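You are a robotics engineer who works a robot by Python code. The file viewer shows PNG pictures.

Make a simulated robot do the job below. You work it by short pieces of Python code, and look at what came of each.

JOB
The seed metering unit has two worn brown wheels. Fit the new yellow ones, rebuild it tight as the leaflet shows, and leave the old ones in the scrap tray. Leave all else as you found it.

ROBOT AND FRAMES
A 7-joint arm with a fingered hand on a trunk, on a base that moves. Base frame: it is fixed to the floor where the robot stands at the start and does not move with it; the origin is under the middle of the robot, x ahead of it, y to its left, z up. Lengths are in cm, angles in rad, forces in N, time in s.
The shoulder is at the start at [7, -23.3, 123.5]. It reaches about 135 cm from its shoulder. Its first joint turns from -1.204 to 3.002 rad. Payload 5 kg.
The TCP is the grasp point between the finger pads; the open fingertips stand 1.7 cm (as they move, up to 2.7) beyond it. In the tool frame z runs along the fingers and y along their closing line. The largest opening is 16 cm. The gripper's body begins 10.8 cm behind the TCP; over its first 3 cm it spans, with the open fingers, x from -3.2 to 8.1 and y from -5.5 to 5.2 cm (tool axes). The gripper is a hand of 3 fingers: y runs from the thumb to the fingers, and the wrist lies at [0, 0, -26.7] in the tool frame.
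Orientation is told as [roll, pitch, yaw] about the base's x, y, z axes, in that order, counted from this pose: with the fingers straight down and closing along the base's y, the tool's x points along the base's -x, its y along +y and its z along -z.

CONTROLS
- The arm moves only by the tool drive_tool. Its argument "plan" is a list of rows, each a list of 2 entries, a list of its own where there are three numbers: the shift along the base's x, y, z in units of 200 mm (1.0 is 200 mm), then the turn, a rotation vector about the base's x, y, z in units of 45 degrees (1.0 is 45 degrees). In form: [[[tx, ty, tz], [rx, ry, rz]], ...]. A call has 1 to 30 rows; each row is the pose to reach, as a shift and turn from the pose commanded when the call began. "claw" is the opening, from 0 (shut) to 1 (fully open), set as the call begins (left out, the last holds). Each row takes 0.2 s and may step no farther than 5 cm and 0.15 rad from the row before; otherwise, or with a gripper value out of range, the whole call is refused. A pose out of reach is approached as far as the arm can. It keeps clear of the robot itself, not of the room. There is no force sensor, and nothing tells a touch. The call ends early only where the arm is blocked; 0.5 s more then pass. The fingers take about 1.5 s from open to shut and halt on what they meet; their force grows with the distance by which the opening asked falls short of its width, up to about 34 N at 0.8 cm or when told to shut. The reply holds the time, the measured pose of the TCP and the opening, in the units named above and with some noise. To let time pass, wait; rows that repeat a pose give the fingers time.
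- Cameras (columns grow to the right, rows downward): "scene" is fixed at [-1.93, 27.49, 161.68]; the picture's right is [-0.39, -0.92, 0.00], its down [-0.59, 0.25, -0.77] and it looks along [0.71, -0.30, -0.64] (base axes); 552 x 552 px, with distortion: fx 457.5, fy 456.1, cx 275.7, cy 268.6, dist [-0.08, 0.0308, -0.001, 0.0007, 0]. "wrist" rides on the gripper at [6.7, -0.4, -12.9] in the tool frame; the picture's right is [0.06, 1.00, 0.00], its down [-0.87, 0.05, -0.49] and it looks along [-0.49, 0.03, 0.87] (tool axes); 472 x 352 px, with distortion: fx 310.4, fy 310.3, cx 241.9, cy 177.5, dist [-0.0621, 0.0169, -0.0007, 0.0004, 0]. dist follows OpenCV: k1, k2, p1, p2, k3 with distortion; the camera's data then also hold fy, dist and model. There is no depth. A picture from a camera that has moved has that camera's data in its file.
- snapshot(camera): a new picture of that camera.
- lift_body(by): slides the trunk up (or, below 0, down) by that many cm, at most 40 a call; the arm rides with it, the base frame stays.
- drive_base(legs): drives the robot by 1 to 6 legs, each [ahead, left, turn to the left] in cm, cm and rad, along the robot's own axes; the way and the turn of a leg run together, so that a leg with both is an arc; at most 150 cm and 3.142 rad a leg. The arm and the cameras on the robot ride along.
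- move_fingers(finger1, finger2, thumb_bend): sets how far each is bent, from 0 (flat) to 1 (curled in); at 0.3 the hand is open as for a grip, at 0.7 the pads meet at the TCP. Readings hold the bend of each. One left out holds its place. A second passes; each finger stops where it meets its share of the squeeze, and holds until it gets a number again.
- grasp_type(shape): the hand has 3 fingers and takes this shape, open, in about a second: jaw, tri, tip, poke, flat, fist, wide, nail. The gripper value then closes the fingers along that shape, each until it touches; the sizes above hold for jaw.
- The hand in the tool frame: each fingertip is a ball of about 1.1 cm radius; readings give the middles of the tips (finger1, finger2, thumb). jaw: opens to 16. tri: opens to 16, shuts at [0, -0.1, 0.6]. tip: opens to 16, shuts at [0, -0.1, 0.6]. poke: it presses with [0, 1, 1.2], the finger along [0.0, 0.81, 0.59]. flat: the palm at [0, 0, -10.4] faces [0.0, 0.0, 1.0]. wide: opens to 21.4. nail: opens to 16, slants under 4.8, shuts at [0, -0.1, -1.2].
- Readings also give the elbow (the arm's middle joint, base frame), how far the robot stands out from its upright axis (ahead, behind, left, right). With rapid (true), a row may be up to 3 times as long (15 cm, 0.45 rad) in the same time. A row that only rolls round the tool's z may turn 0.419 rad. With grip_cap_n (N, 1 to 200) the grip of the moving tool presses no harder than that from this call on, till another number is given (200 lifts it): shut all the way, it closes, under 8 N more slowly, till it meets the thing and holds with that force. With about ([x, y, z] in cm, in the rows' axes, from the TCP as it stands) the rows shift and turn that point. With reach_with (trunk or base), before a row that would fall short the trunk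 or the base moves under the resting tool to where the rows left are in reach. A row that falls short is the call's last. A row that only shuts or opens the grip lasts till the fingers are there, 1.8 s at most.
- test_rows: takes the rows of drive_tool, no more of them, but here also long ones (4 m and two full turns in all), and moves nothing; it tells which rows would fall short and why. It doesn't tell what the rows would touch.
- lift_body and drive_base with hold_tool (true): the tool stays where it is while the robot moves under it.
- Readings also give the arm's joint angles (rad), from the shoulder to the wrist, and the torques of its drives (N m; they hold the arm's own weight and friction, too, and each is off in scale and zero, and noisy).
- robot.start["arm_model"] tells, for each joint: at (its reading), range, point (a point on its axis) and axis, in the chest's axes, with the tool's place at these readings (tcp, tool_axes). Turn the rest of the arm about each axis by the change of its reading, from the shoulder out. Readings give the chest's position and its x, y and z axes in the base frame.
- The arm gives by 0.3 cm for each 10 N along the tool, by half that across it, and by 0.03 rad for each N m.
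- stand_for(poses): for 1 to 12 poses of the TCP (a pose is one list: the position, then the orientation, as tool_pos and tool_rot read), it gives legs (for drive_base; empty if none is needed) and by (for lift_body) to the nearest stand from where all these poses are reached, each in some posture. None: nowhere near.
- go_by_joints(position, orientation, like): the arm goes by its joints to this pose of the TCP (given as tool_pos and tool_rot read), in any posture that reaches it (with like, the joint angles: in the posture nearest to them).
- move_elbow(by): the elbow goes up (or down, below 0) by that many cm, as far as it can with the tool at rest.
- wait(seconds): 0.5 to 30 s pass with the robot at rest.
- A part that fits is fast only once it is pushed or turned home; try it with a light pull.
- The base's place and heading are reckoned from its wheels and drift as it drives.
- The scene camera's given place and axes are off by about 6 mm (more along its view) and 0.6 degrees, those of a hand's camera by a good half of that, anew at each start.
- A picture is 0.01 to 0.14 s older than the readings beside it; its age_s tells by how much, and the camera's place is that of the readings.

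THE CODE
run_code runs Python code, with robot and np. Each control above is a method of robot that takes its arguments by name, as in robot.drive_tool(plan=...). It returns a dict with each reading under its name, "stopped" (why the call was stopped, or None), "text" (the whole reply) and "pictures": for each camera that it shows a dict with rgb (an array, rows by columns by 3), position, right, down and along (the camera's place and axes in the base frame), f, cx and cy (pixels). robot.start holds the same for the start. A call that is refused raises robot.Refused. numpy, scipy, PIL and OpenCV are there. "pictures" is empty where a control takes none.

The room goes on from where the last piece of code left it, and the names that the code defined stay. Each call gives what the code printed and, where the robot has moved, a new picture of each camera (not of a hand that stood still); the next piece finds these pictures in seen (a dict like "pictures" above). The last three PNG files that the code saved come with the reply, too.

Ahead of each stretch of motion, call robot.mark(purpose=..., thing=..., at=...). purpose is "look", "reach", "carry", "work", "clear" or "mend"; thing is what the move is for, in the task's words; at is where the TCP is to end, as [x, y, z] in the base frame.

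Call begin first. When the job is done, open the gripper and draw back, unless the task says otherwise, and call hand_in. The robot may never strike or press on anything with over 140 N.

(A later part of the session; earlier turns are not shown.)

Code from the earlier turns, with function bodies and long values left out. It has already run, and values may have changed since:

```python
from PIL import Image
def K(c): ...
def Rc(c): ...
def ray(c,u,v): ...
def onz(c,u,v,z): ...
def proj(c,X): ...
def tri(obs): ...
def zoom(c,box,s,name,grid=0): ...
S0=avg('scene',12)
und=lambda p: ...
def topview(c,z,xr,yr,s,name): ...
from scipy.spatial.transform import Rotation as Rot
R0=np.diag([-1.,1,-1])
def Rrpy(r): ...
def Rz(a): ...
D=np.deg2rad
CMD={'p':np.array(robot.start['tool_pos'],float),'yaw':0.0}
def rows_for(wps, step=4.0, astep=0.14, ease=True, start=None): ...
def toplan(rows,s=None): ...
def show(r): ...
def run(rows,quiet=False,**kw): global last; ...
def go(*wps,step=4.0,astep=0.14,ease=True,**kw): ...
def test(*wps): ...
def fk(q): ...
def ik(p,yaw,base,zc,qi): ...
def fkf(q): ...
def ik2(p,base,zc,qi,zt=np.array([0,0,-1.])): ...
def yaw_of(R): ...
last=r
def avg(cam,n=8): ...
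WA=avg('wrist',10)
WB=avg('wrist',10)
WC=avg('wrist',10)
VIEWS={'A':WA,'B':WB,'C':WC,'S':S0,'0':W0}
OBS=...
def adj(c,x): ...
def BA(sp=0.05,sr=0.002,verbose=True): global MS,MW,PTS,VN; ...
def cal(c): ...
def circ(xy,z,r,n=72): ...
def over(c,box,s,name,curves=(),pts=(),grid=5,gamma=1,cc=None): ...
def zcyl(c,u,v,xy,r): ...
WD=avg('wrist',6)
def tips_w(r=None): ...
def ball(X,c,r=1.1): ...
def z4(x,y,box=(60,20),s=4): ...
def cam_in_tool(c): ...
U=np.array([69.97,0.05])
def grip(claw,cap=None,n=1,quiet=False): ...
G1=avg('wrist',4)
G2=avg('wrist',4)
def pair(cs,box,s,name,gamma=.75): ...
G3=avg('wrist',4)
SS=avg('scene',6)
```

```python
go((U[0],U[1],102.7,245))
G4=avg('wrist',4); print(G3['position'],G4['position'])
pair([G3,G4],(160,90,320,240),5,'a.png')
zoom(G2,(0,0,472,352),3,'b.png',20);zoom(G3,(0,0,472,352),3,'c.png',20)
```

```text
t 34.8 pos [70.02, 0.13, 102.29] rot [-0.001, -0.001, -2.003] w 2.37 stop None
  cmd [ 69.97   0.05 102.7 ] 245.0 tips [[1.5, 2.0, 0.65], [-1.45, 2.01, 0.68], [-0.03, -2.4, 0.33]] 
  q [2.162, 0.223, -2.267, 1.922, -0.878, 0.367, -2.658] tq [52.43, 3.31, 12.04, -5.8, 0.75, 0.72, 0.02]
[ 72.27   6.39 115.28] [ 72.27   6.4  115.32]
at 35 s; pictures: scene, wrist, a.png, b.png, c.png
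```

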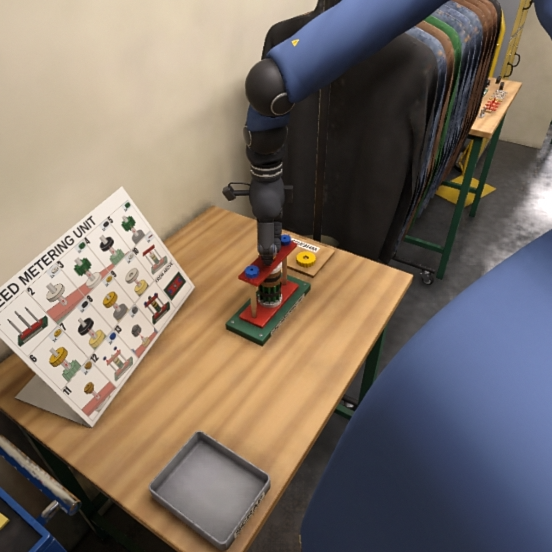

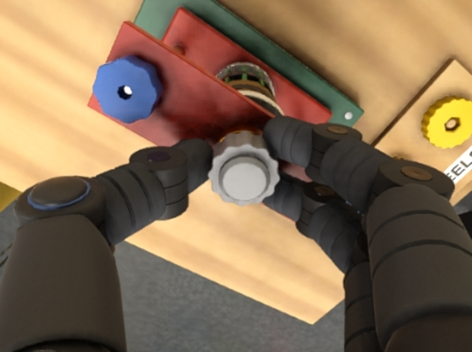

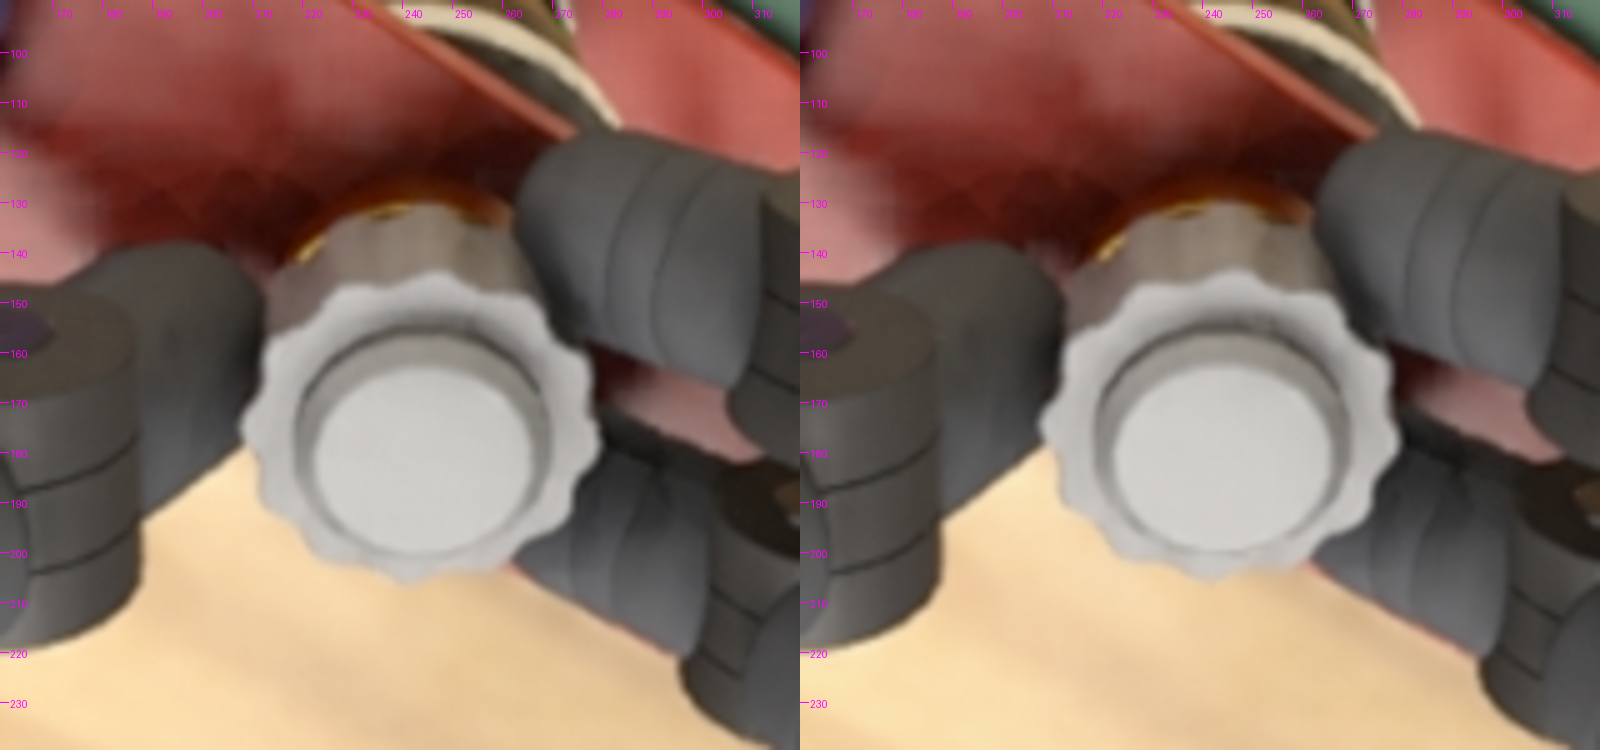

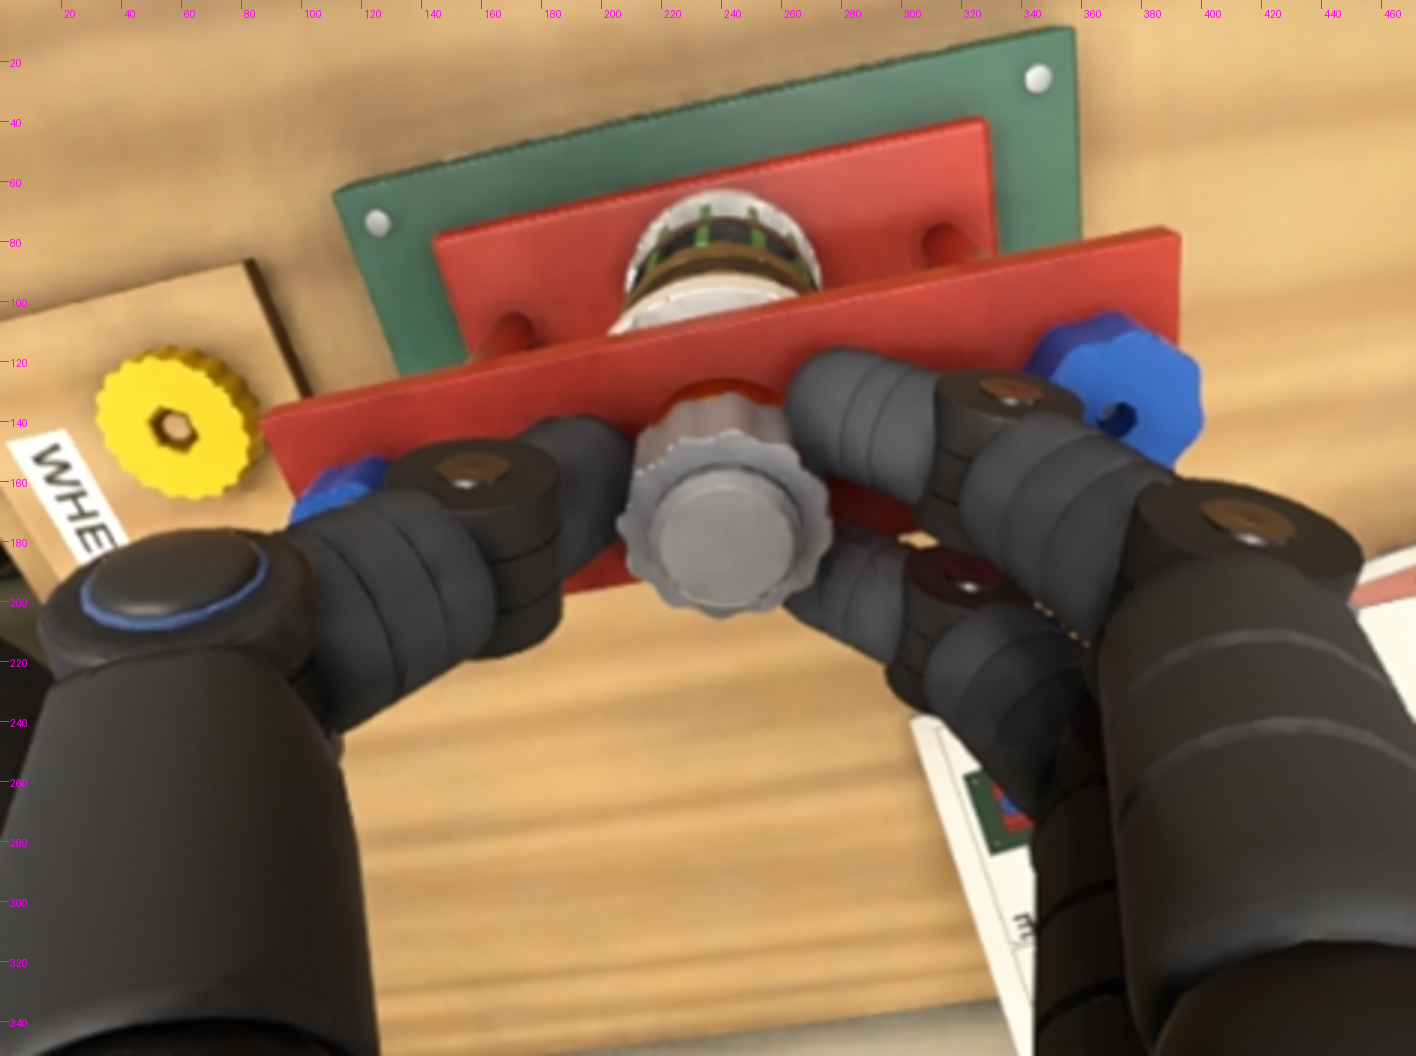

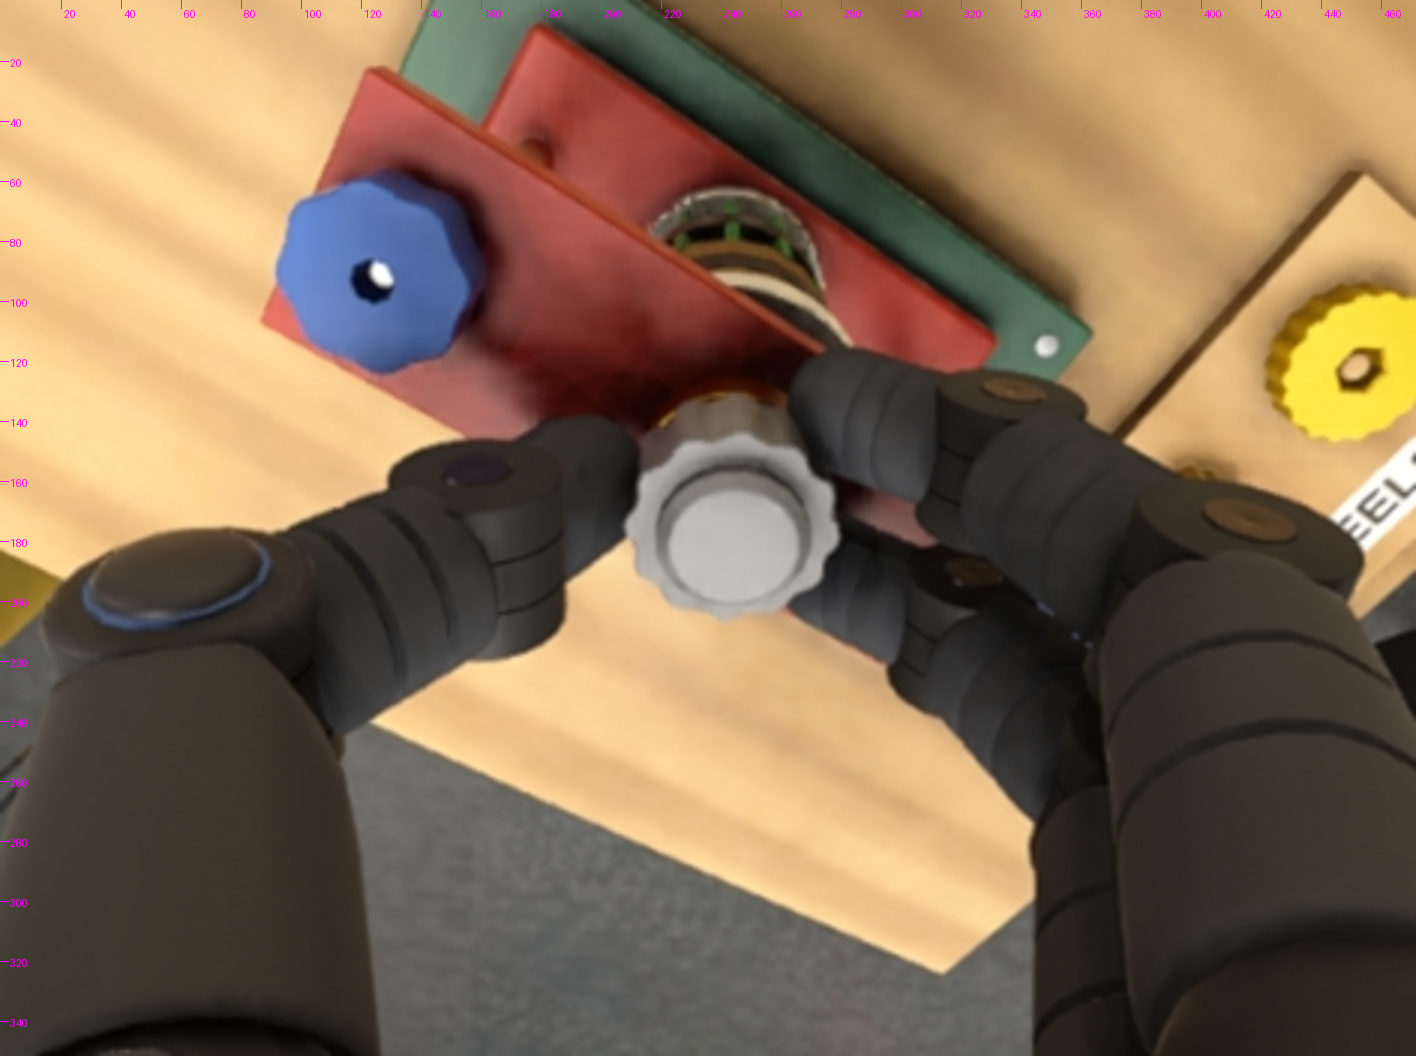

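```python
z3=lambda x,y:(x/3-.5,y/3-.5)
VIEWS['G2']=G2;VIEWS['G3']=G3
OBS['G2']=dict(sFR=z3(377,222.5),sFL=z3(1038,78.5),y1=z3(173,429),nutL=z3(1117,419),bFL=z3(244,261),pFL=z3(1181,236),pFR=z3(261,421),leaf=z3(910,717))
OBS['G3']=dict(nutL=z3(372,281),sBR=z3(1046.5,346),y2=z3(1361,369),tnear=z3(942,975),bBL=z3(1364,174),pFL=z3(261,320),pBL=z3(365,70))
BA(sp=.07,sr=.003)
print((PTS['nutL']+PTS['nutR'])/2)
def roll_to(yaw,**kw):
    return go((*CMD['p'],yaw),astep=0.40,**kw)
go((U[0],U[1],102.35,245),claw=0.27,quiet=True); grip(0.27,quiet=True)
roll_to(-70)
grip(0.0)
G5=avg('wrist',4)
go((U[0],U[1],102.75,245),astep=0.148)
G6=avg('wrist',4);print(G5['position'],G6['position'])
pair([G5,G6],(160,90,320,240),5,'a.png')
```

```text
A rms 0.26 {}
B rms 0.31 {'pFL': (0.9, 0.0)}
C rms 0.17 {}
S rms 0.30 {}
0 rms 0.06 {}
D rms 0.21 {}
G2 rms 0.19 {}
G3 rms 0.17 {}
MW [-0.001 -0.255 -0.139] [-0.222 -0.316 -0.183] sd [0.058 0.164 0.268] [0.108 0.115 0.165]
MS [-0.148  1.103 -1.121] [-0.117  0.416 -0.206]
 vn A [0.024 0.047 0.013] [-0.043 -0.089  0.137]
 vn B [ 0.034 -0.034 -0.011] [ 0.008 -0.066  0.007]
 vn C [ 0.057  0.009 -0.031] [-0.032  0.05  -0.023]
 vn 0 [ 0.005  0.011 -0.001] [ 0.057 -0.048  0.013]
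 vn D [-0.074  0.061  0.071] [-0.075  0.058  0.036]
 vn G2 [-0.057 -0.063 -0.015] [ 0.046 -0.045 -0.103]
 vn G3 [ 0.004 -0.045 -0.027] [-0.015  0.065 -0.112]
bBL [89.601 -4.321 85.259] [0.109 0.088 0.345]
bFL [ 75.719 -14.123  85.257] [0.084 0.079 0.345]
bFR [ 83.001 -24.23   85.261] [0.105 0.103 0.344]
cap [ 69.868   0.154 102.458] [0.057 0.057 0.321]
leaf [83.95  14.863 84.904] [0.154 0.136 0.377]
nutL [ 66.135   5.464 101.129] [0.064 0.068 0.319]
nutR [ 73.675  -5.179 101.14 ] [0.057 0.055 0.319]
pBL [67.068  8.196 99.534] [0.07 0.08 0.32]
pBR [76.602 -5.149 99.527] [0.066 0.059 0.32 ]
pFL [63.245  5.465 99.522] [0.072 0.073 0.32 ]
pFR [72.688 -7.901 99.52 ] [0.057 0.055 0.32 ]
sBL [67.291 10.366 86.442] [0.108 0.111 0.34 ]
sBR [78.681 -5.666 86.443] [0.077 0.073 0.34 ]
sFL [61.106  5.967 86.441] [0.087 0.088 0.34 ]
sFR [ 72.479 -10.115  86.444] [0.077 0.07  0.34 ]
tfar [120.46   -0.519  84.226] [0.253 0.174 0.346]
tnear [ 66.905 -38.682  84.227] [0.12  0.121 0.345]
y1 [ 81.716 -14.816  86.674] [0.097 0.085 0.345]
y2 [ 88.289 -10.148  86.672] [0.107 0.089 0.345]
[ 69.905   0.143 101.135]
t 40.2 pos [70.0, -0.04, 102.41] rot [0.0, 0.0, -1.225] w 4.42 stop None
  cmd [ 69.97   0.05 102.35] -70.0 tips [[1.48, 3.16, 0.55], [-1.56, 3.2, 0.59], [-0.02, -3.33, 0.36]] 
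  q [1.929, 0.346, -1.946, 1.888, -1.234, 0.237, 2.745] tq [50.26, -0.04, 12.29, -3.19, 0.03, -0.18, 0.04]
t 41.5 pos [69.95, -0.01, 102.4] rot [0.0, -0.001, -1.225] w 2.52 stop None
  cmd [ 69.97   0.05 102.35] -70.0 tips [[1.52, 2.02, 0.66], [-1.47, 2.04, 0.58], [-0.1, -2.68, 0.37]] 
  q [1.929, 0.346, -1.946, 1.89, -1.234, 0.237, 2.744] tq [50.7, 1.91, 11.16, -3.53, 0.28, -0.32, -0.08]
t 50.6 pos [69.88, 0.0, 102.8] rot [-0.006, 0.003, -2.008] w 2.46 stop None
  cmd [ 69.97   0.05 102.75] 245.0 tips [[1.5, 1.86, 0.67], [-1.47, 2.04, 0.58], [-0.08, -2.31, 0.42]] 
  q [2.152, 0.237, -2.248, 1.92, -0.899, 0.363, -2.663] tq [46.4, 2.69, 8.96, -5.37, -0.36, -0.18, -0.13]
[ 67.19   6.24 115.31] [ 72.43   6.3  115.81]
at 51 s; pictures: scene, wrist, a.png
```

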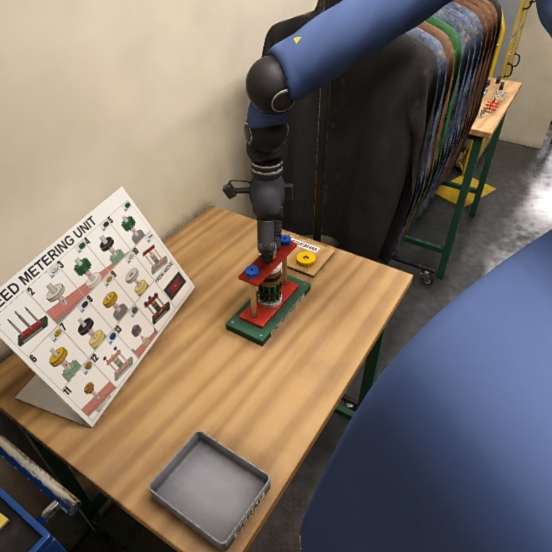

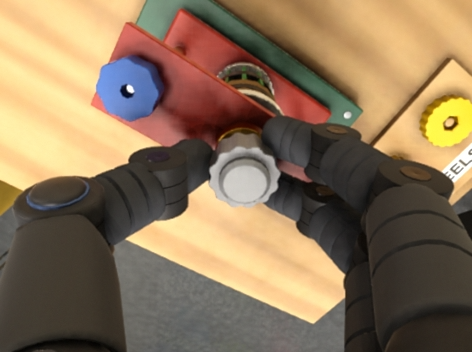

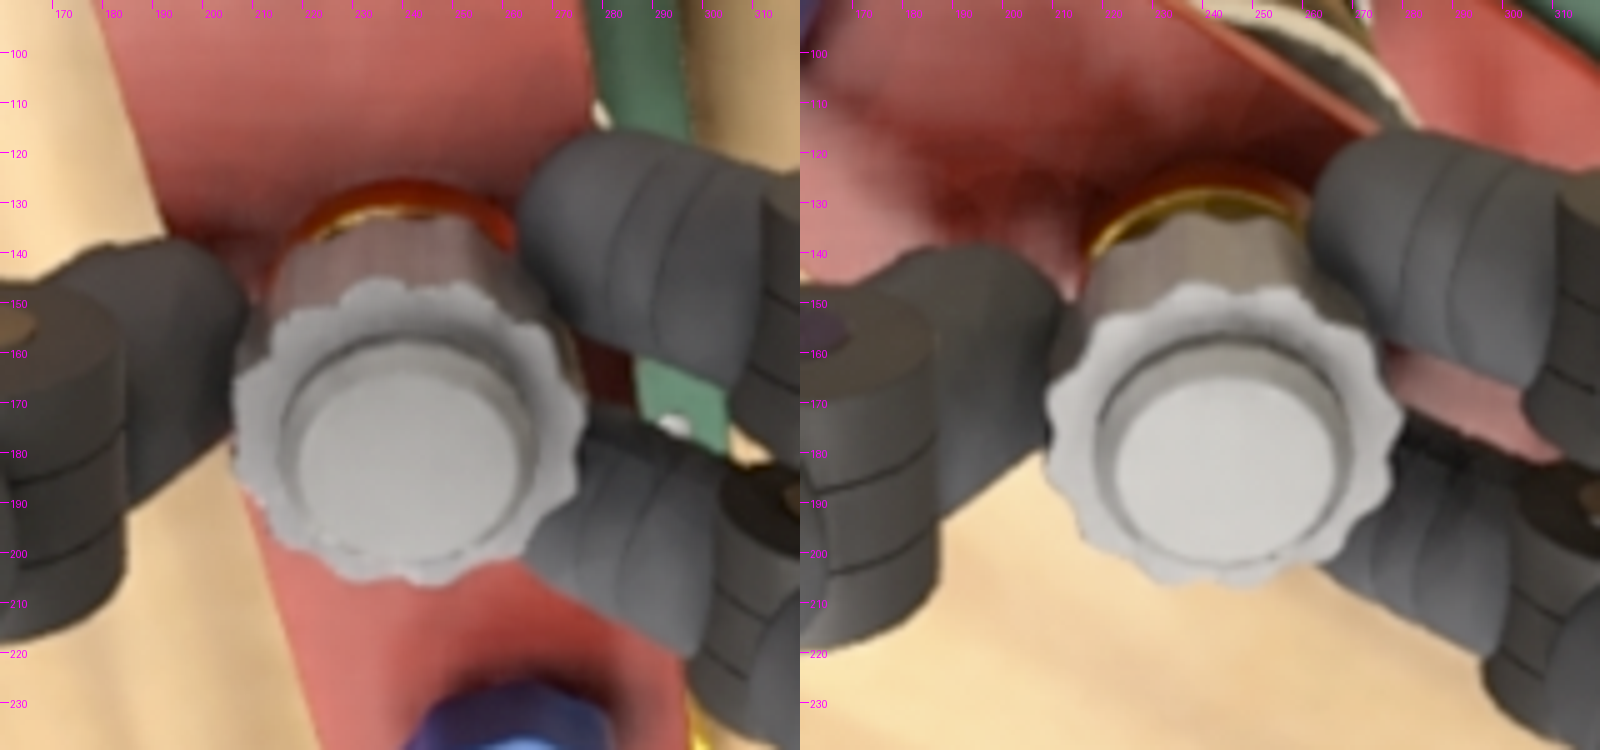

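```python
robot.mark(purpose='carry',thing='grey cap nut, to the free table top',at=[64,-22,86.5])
r=go((U[0],U[1],103.2,245),step=.25,ease=False)
if r['tool_pos'][2]>103.0:
    go((U[0],U[1],106.5,245),step=1.2)
G7=avg('wrist',6);print(G7['position'])
zoom(G7,(140,40,340,240),6,'a.png',10)
SS=avg('scene',6)
pair([S0,SS],(230,215,310,315),9,'b.png')
```

```text
t 51.4 pos [69.96, -0.04, 103.22] rot [-0.003, 0.003, -2.01] w 2.46 stop None
  cmd [ 69.97   0.05 103.2 ] 245.0 tips [[1.5, 1.86, 0.67], [-1.47, 2.04, 0.58], [0.06, -2.5, 0.39]] 
  q [2.155, 0.241, -2.244, 1.922, -0.902, 0.367, -2.66] tq [47.64, 2.12, 9.28, -6.08, 0.07, 0.13, -0.17]
t 53.0 pos [69.82, 0.07, 106.49] rot [-0.005, 0.003, -2.01] w 2.46 stop None
  cmd [ 69.97   0.05 106.5 ] 245.0 tips [[1.5, 1.86, 0.67], [-1.47, 2.04, 0.58], [0.06, -2.5, 0.39]] 
  q [2.197, 0.251, -2.224, 1.923, -0.925, 0.412, -2.663] tq [47.12, 1.51, 8.61, -5.69, 0.07, 0.04, 0.0]
[ 72.22   6.2  119.5 ]
at 53 s; pictures: scene, wrist, a.png, b.png
```

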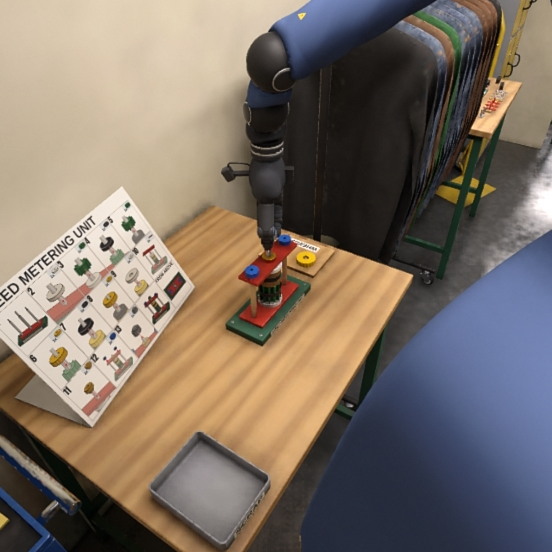

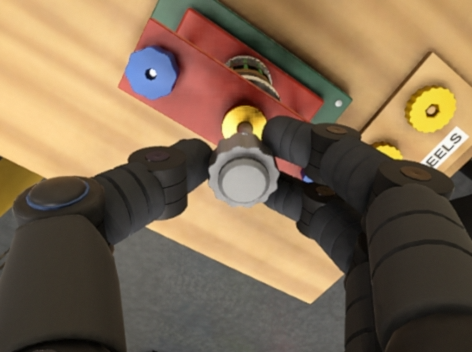

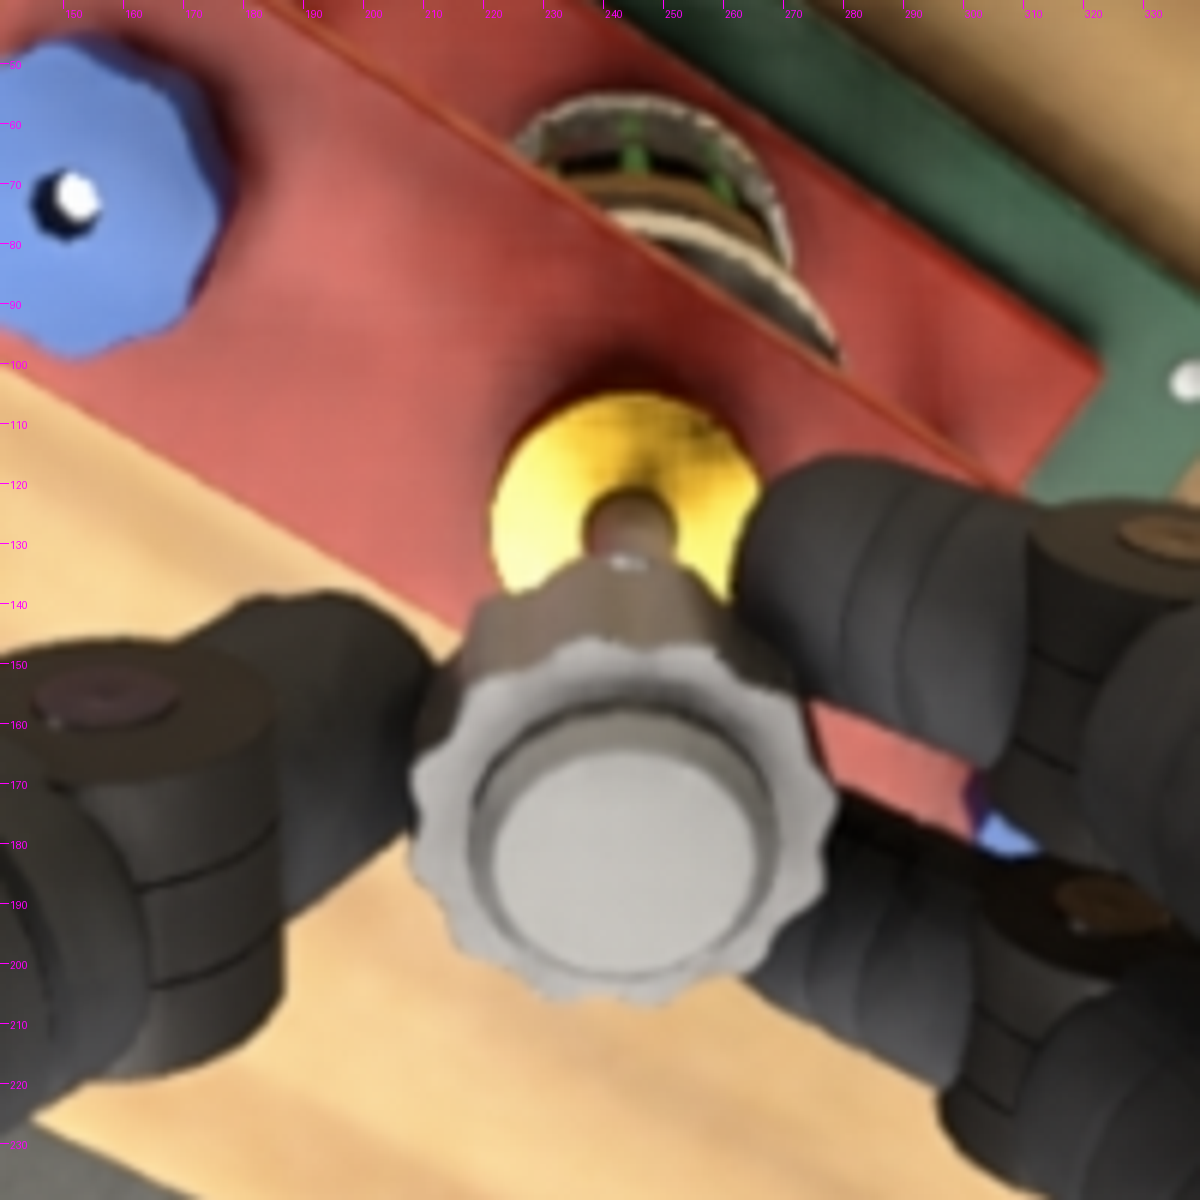

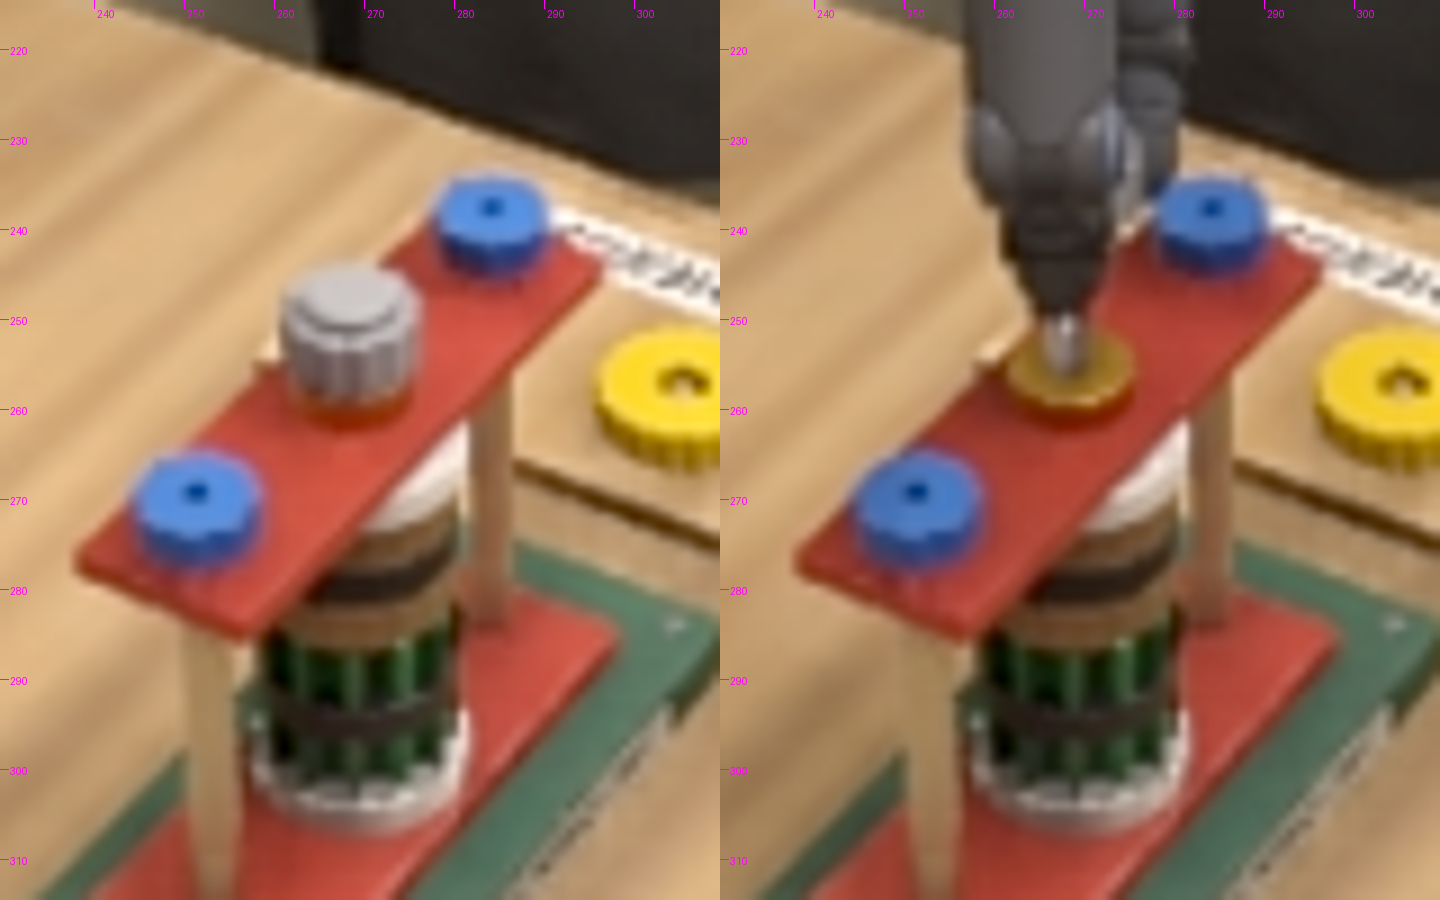

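```python
ef=np.array([np.cos(D(35.3)),np.sin(D(35.3))]);el_=np.array([-ef[1],ef[0]])
def FL(f,l): return f*ef+l*el_
def path(wps,v=3.5,w=0.14,rad=3.0,v0=1.0,v1=0.5,acc=0.7):
    # smooth path: corners rounded, speed eased; wps (x,y,z,yaw_deg)
    P_=[np.r_[CMD['p'],CMD['yaw']]]+[np.array([a[0],a[1],a[2],D(a[3])],float) for a in wps]
    sc=np.array([1,1,1,v/w]);L=lambda d:max(np.linalg.norm(d[:3]),abs(d[3])*v/w)
    dense=[P_[0]]
    def line(a,b):
        n=max(2,int(L(b-a)/.05)); return [a+(b-a)*t for t in np.arange(1,n+1)/n]
    for i in range(1,len(P_)-1):
        a,b,c=P_[i-1],P_[i],P_[i+1]; la,lc=np.linalg.norm((b-a)[:3])+1e-6,np.linalg.norm((c-b)[:3])+1e-6
        s=b+(a-b)*min(rad/la,.45);e=b+(c-b)*min(rad/lc,.45)
        dense+=line(dense[-1],s)
        dense+=[(1-t)**2*s+2*t*(1-t)*b+t*t*e for t in np.arange(1,121)/120]
    dense+=line(dense[-1],P_[-1]);dense=np.array(dense)
    S=np.r_[0,np.cumsum([L(d) for d in np.diff(dense,axis=0)])];tot=S[-1]
    s=0;ss=[]
    while s<tot-1e-6:
        vv=min(v,np.sqrt(v0**2+2*acc*s),max(v1,np.sqrt(v1**2+2*acc*(tot-s))-acc))
        s+=vv;ss.append(s)
    ss=np.array(ss)*tot/ss[-1]
    return [np.array([np.interp(x,S,dense[:,k]) for k in range(4)]) for x in ss]
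def fly(*wps,v=3.5,w=0.14,rad=3.0,v0=1.0,v1=0.5,acc=0.7,**kw):
    rows=path(wps,v,w,rad,v0,v1,acc)
    if len(rows)>30:
        for vv in np.arange(v,4.81,.2):
            r2=path(wps,vv,0.148,rad,v0*1.3,v1,acc*1.5)
            if len(r2)<=30: rows=r2;break
    return run(rows,**kw)
PCAP=FL(43,-58);print(PCAP)
fly((*PCAP,106.5,150),(*PCAP,87.2,125),rad=6)
H1=avg('wrist',6)
SS=avg('scene',6)
zoom(SS,(300,230,400,330),9,'b.png',5);zoom(H1,(140,60,340,260),5,'a.png',10)
```

```text
[ 68.61  -22.488]
t 58.0 pos [68.55, -22.45, 87.04] rot [0.004, 0.002, 2.188] w 2.44 stop None
  cmd [ 68.61  -22.488  87.2  ] 125.0 tips [[1.5, 1.86, 0.67], [-1.47, 2.04, 0.58], [0.06, -2.5, 0.39]] 
  q [1.84, 0.67, -2.189, 1.974, -1.086, 0.021, -0.944] tq [45.95, -2.24, 11.19, -0.88, -0.03, -0.16, -0.18]
at 58 s; pictures: scene, wrist, b.png, a.png
```

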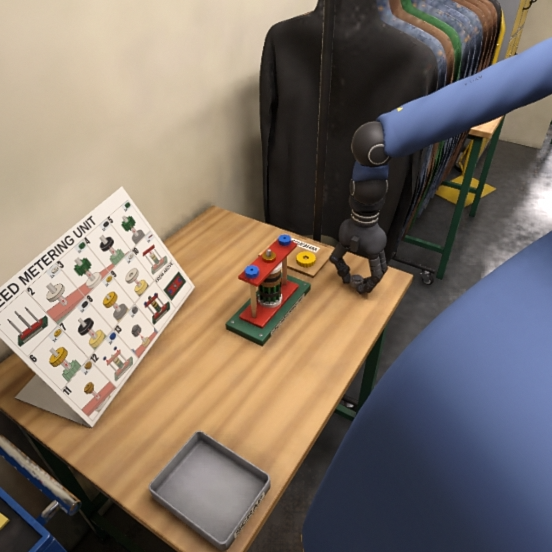

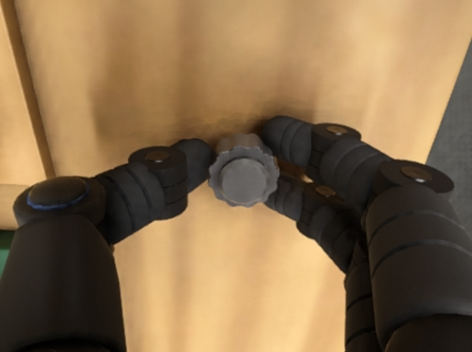

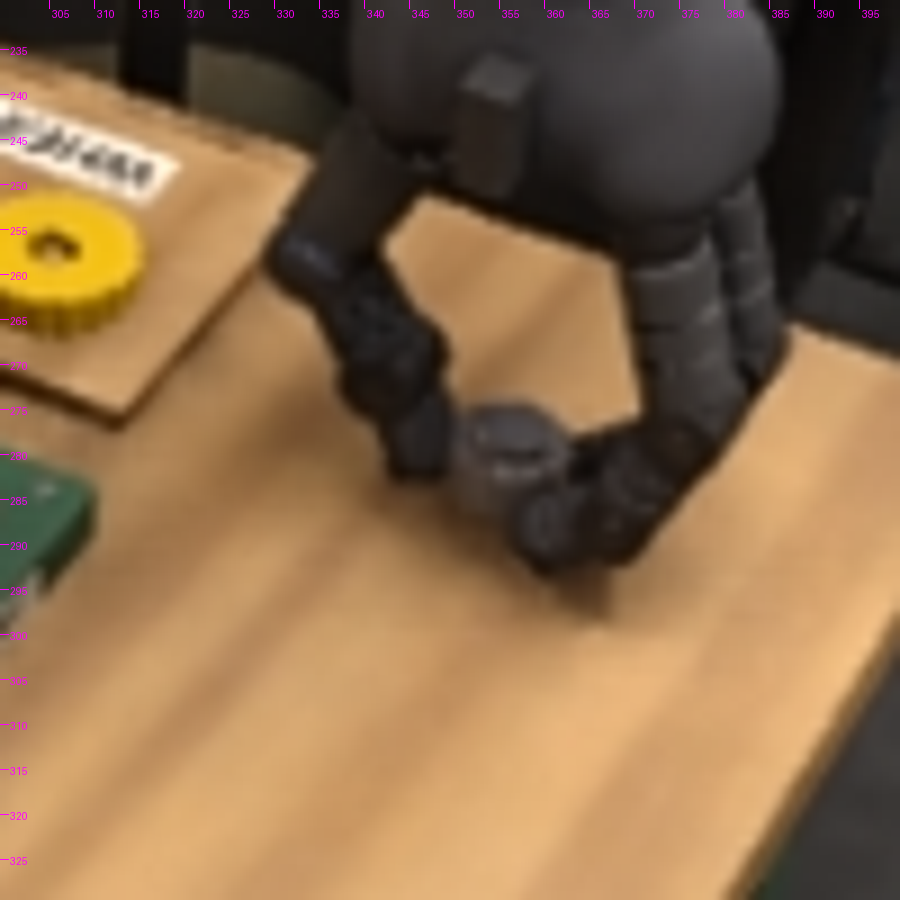

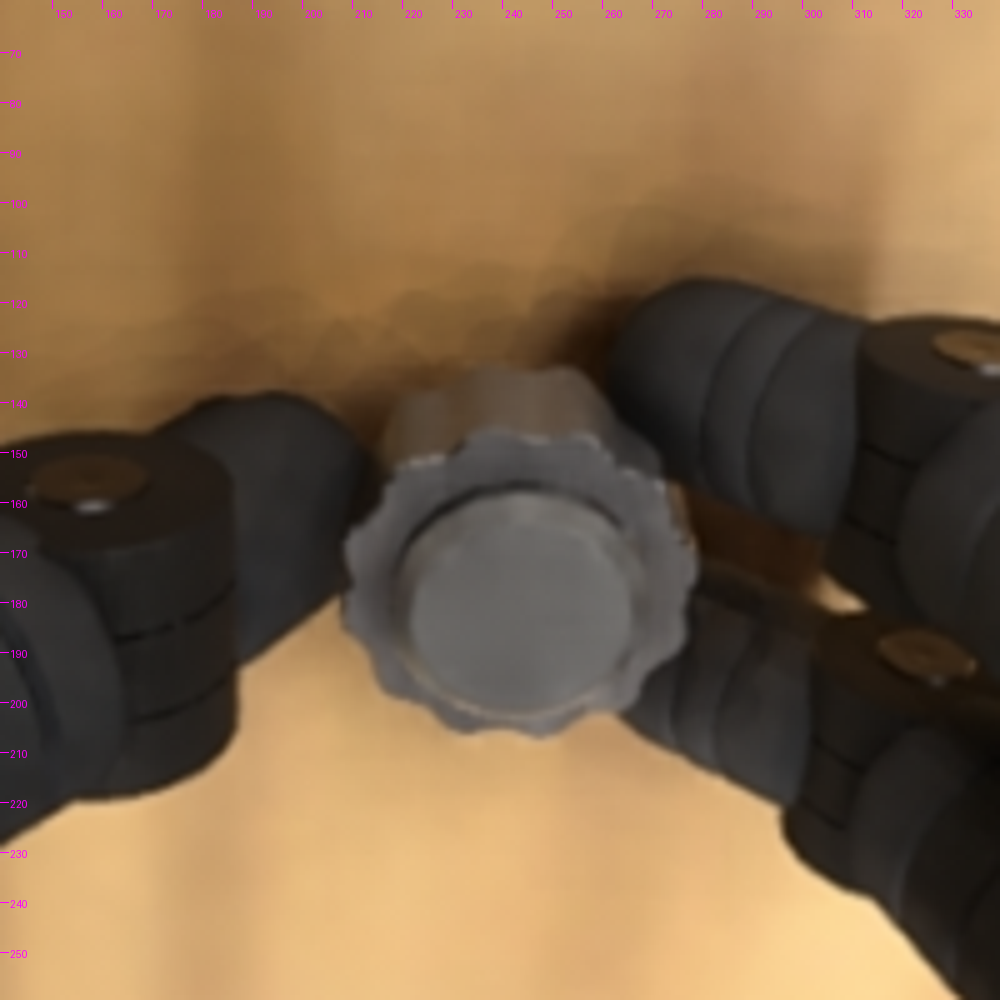

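```python
def campos(): 
    c=last['pictures'].get('wrist') or robot.snapshot(camera='wrist')['pictures']['wrist']; return np.array(c['position'])
def tcp_cam(c=None):
    # TCP pose from the camera's data (less noisy than the pose reading)
    c=c or robot.snapshot(camera='wrist')['pictures']['wrist']
    Rt=Rc(c).T@RCT; return np.array(c['position'])-Rt@PCT, Rt
allv=[WA,WB,WC,WD,G1,G2,G3,G5,G6,G7,H1]
ct=[cam_in_tool(c) for c in allv];PCT=np.mean([a for a,b in ct],0);RCT=Rot.from_matrix([b for a,b in ct]).mean().as_matrix();print(PCT,np.std([a for a,b in ct],0),RCT)
def st():
    p,R=tcp_cam(); print('   tcp_cam',p,'d',p-CMD['p'],'rpy',np.rad2deg(Rot.from_matrix(R@R0.T).as_euler('xyz')).round(2),'tq',last['joint torques'],'w',last['width']); return p
def down_to(zs,thr=0.13,**kw):
    d0=tcp_cam()[0][2]-CMD['p'][2]
    for z in zs:
        run([np.r_[CMD['p'][:2],z,CMD['yaw']]]*2,quiet=True,**kw); print(round(z,2),end='');p=st()
        if p[2]-z-d0>thr: return True
    return False
st()
down_to([86.7,86.4,86.15,85.9,85.65])
H2=avg('wrist',6);pair([H1,H2],(160,90,320,240),5,'a.png')
```

```text
[  6.756  -0.433 -13.018] [0.104 0.123 0.097] [[ 0.062  0.998 -0.001]
 [-0.869  0.054 -0.491]
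 [-0.49   0.031  0.871]]
   tcp_cam [ 68.448 -22.326  87.191] d [-0.162  0.162 -0.009] rpy [  0.11   0.1  125.39] tq [45.95, -2.24, 11.19, -0.88, -0.03, -0.16, -0.18] w 2.44
86.7   tcp_cam [ 68.52  -22.415  86.696] d [-0.09   0.073 -0.004] rpy [  0.13  -0.03 125.  ] tq [45.34, -3.21, 9.82, -1.37, 0.31, -0.14, 0.0] w 2.46
86.4   tcp_cam [ 68.508 -22.412  86.677] d [-0.102  0.076  0.277] rpy [  0.15   0.05 125.02] tq [37.7, -2.94, 7.59, -0.65, 0.45, 0.36, -0.15] w 2.5
at 59 s; pictures: scene, wrist, a.png
```

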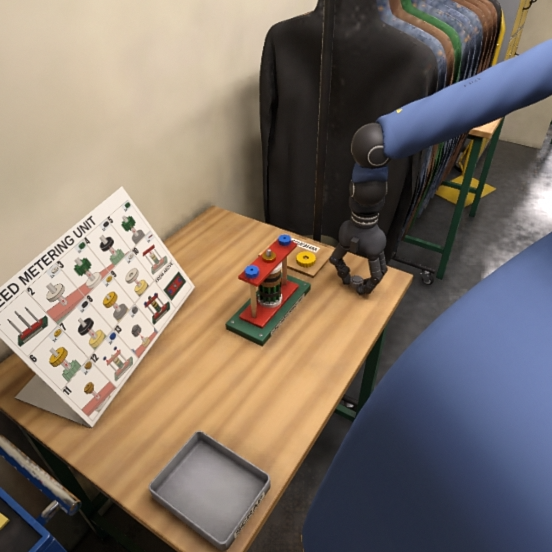

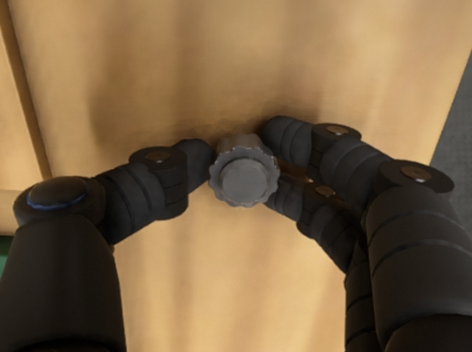

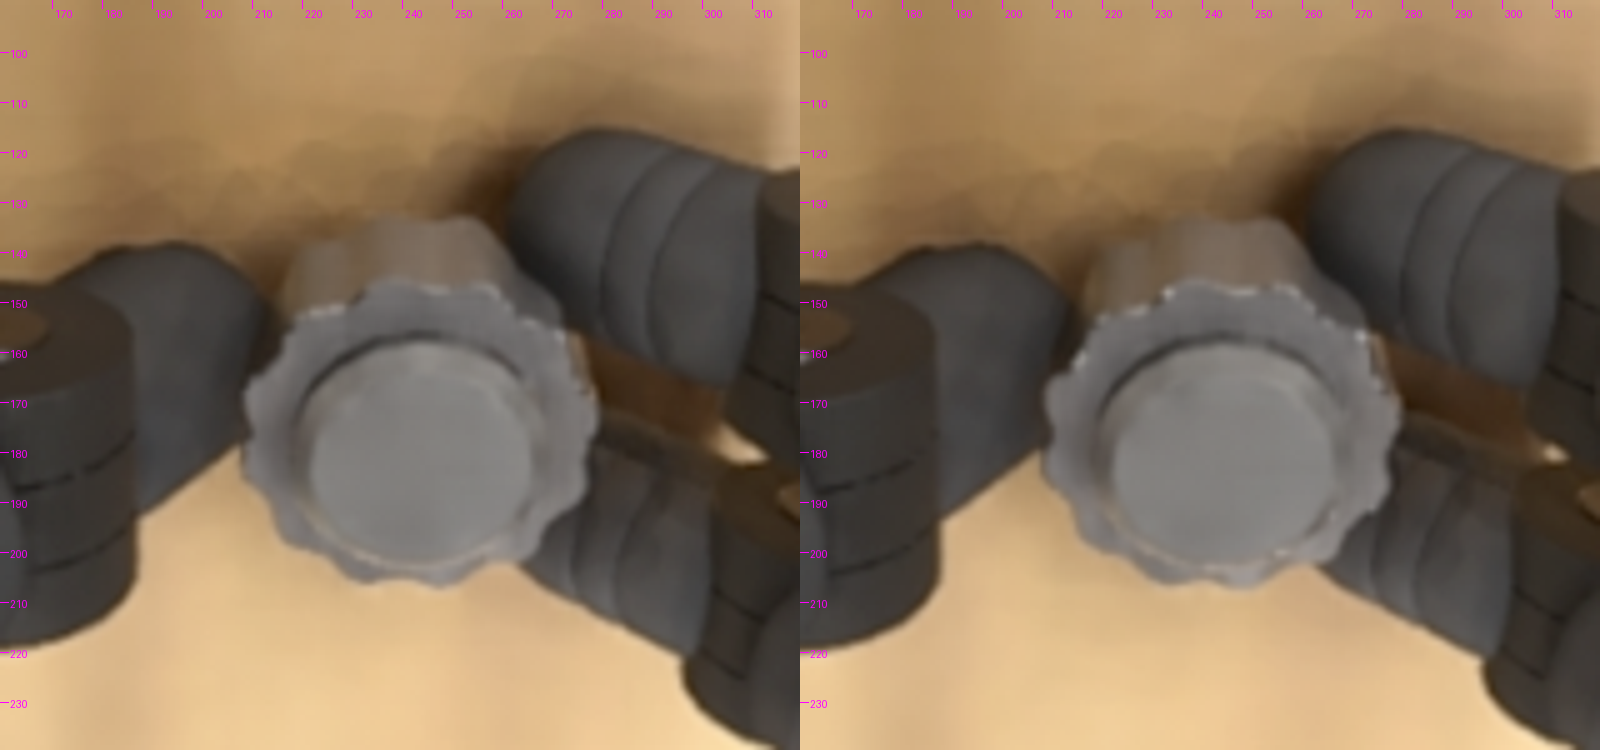

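```python
robot.mark(purpose='clear',thing='grey cap nut',at=[*PCAP,90])
go((*PCAP,86.75,125),claw=0.26,quiet=True);grip(0.26,quiet=True)
H3=avg('wrist',4)
U=np.array([69.9,0.12]);NL=PTS['nutL'][:2].copy(); NR=PTS['nutR'][:2].copy()
robot.mark(purpose='reach',thing='right blue nut',at=[*NR,101.6])
fly((*PCAP,106,50),(*NR,106,-70),(*NR,104,-80),rad=6)
N1=avg('wrist',6);st()
pair([H2,H3],(160,90,320,240),5,'a.png')
over(N1,(140,40,340,240),5,'b.png',[circ(NR,101.15,1.45),circ(NR,101.15,.33)],grid=10,gamma=.8)
print(cal(N1)['position'])
```

```text
t 67.6 pos [73.74, -5.15, 103.95] rot [-0.004, 0.001, -1.392] w 4.22 stop None
  cmd [ 73.675  -5.179 104.   ] -80.0 tips [[1.45, 3.06, 0.64], [-1.5, 3.09, 0.68], [-0.04, -3.25, 0.49]] 
  q [1.977, 0.407, -1.998, 1.841, -1.223, 0.29, 2.798] tq [50.02, -0.52, 12.17, -3.93, 0.07, -0.06, 0.01]
   tcp_cam [ 73.626  -5.298 103.849] d [-0.049 -0.12  -0.151] rpy [ -0.19   0.1  -79.81] tq [50.02, -0.52, 12.17, -3.93, 0.07, -0.06, 0.01] w 4.22
[ 71.98    1.542 116.877]
at 68 s; pictures: scene, wrist, a.png, b.png
```

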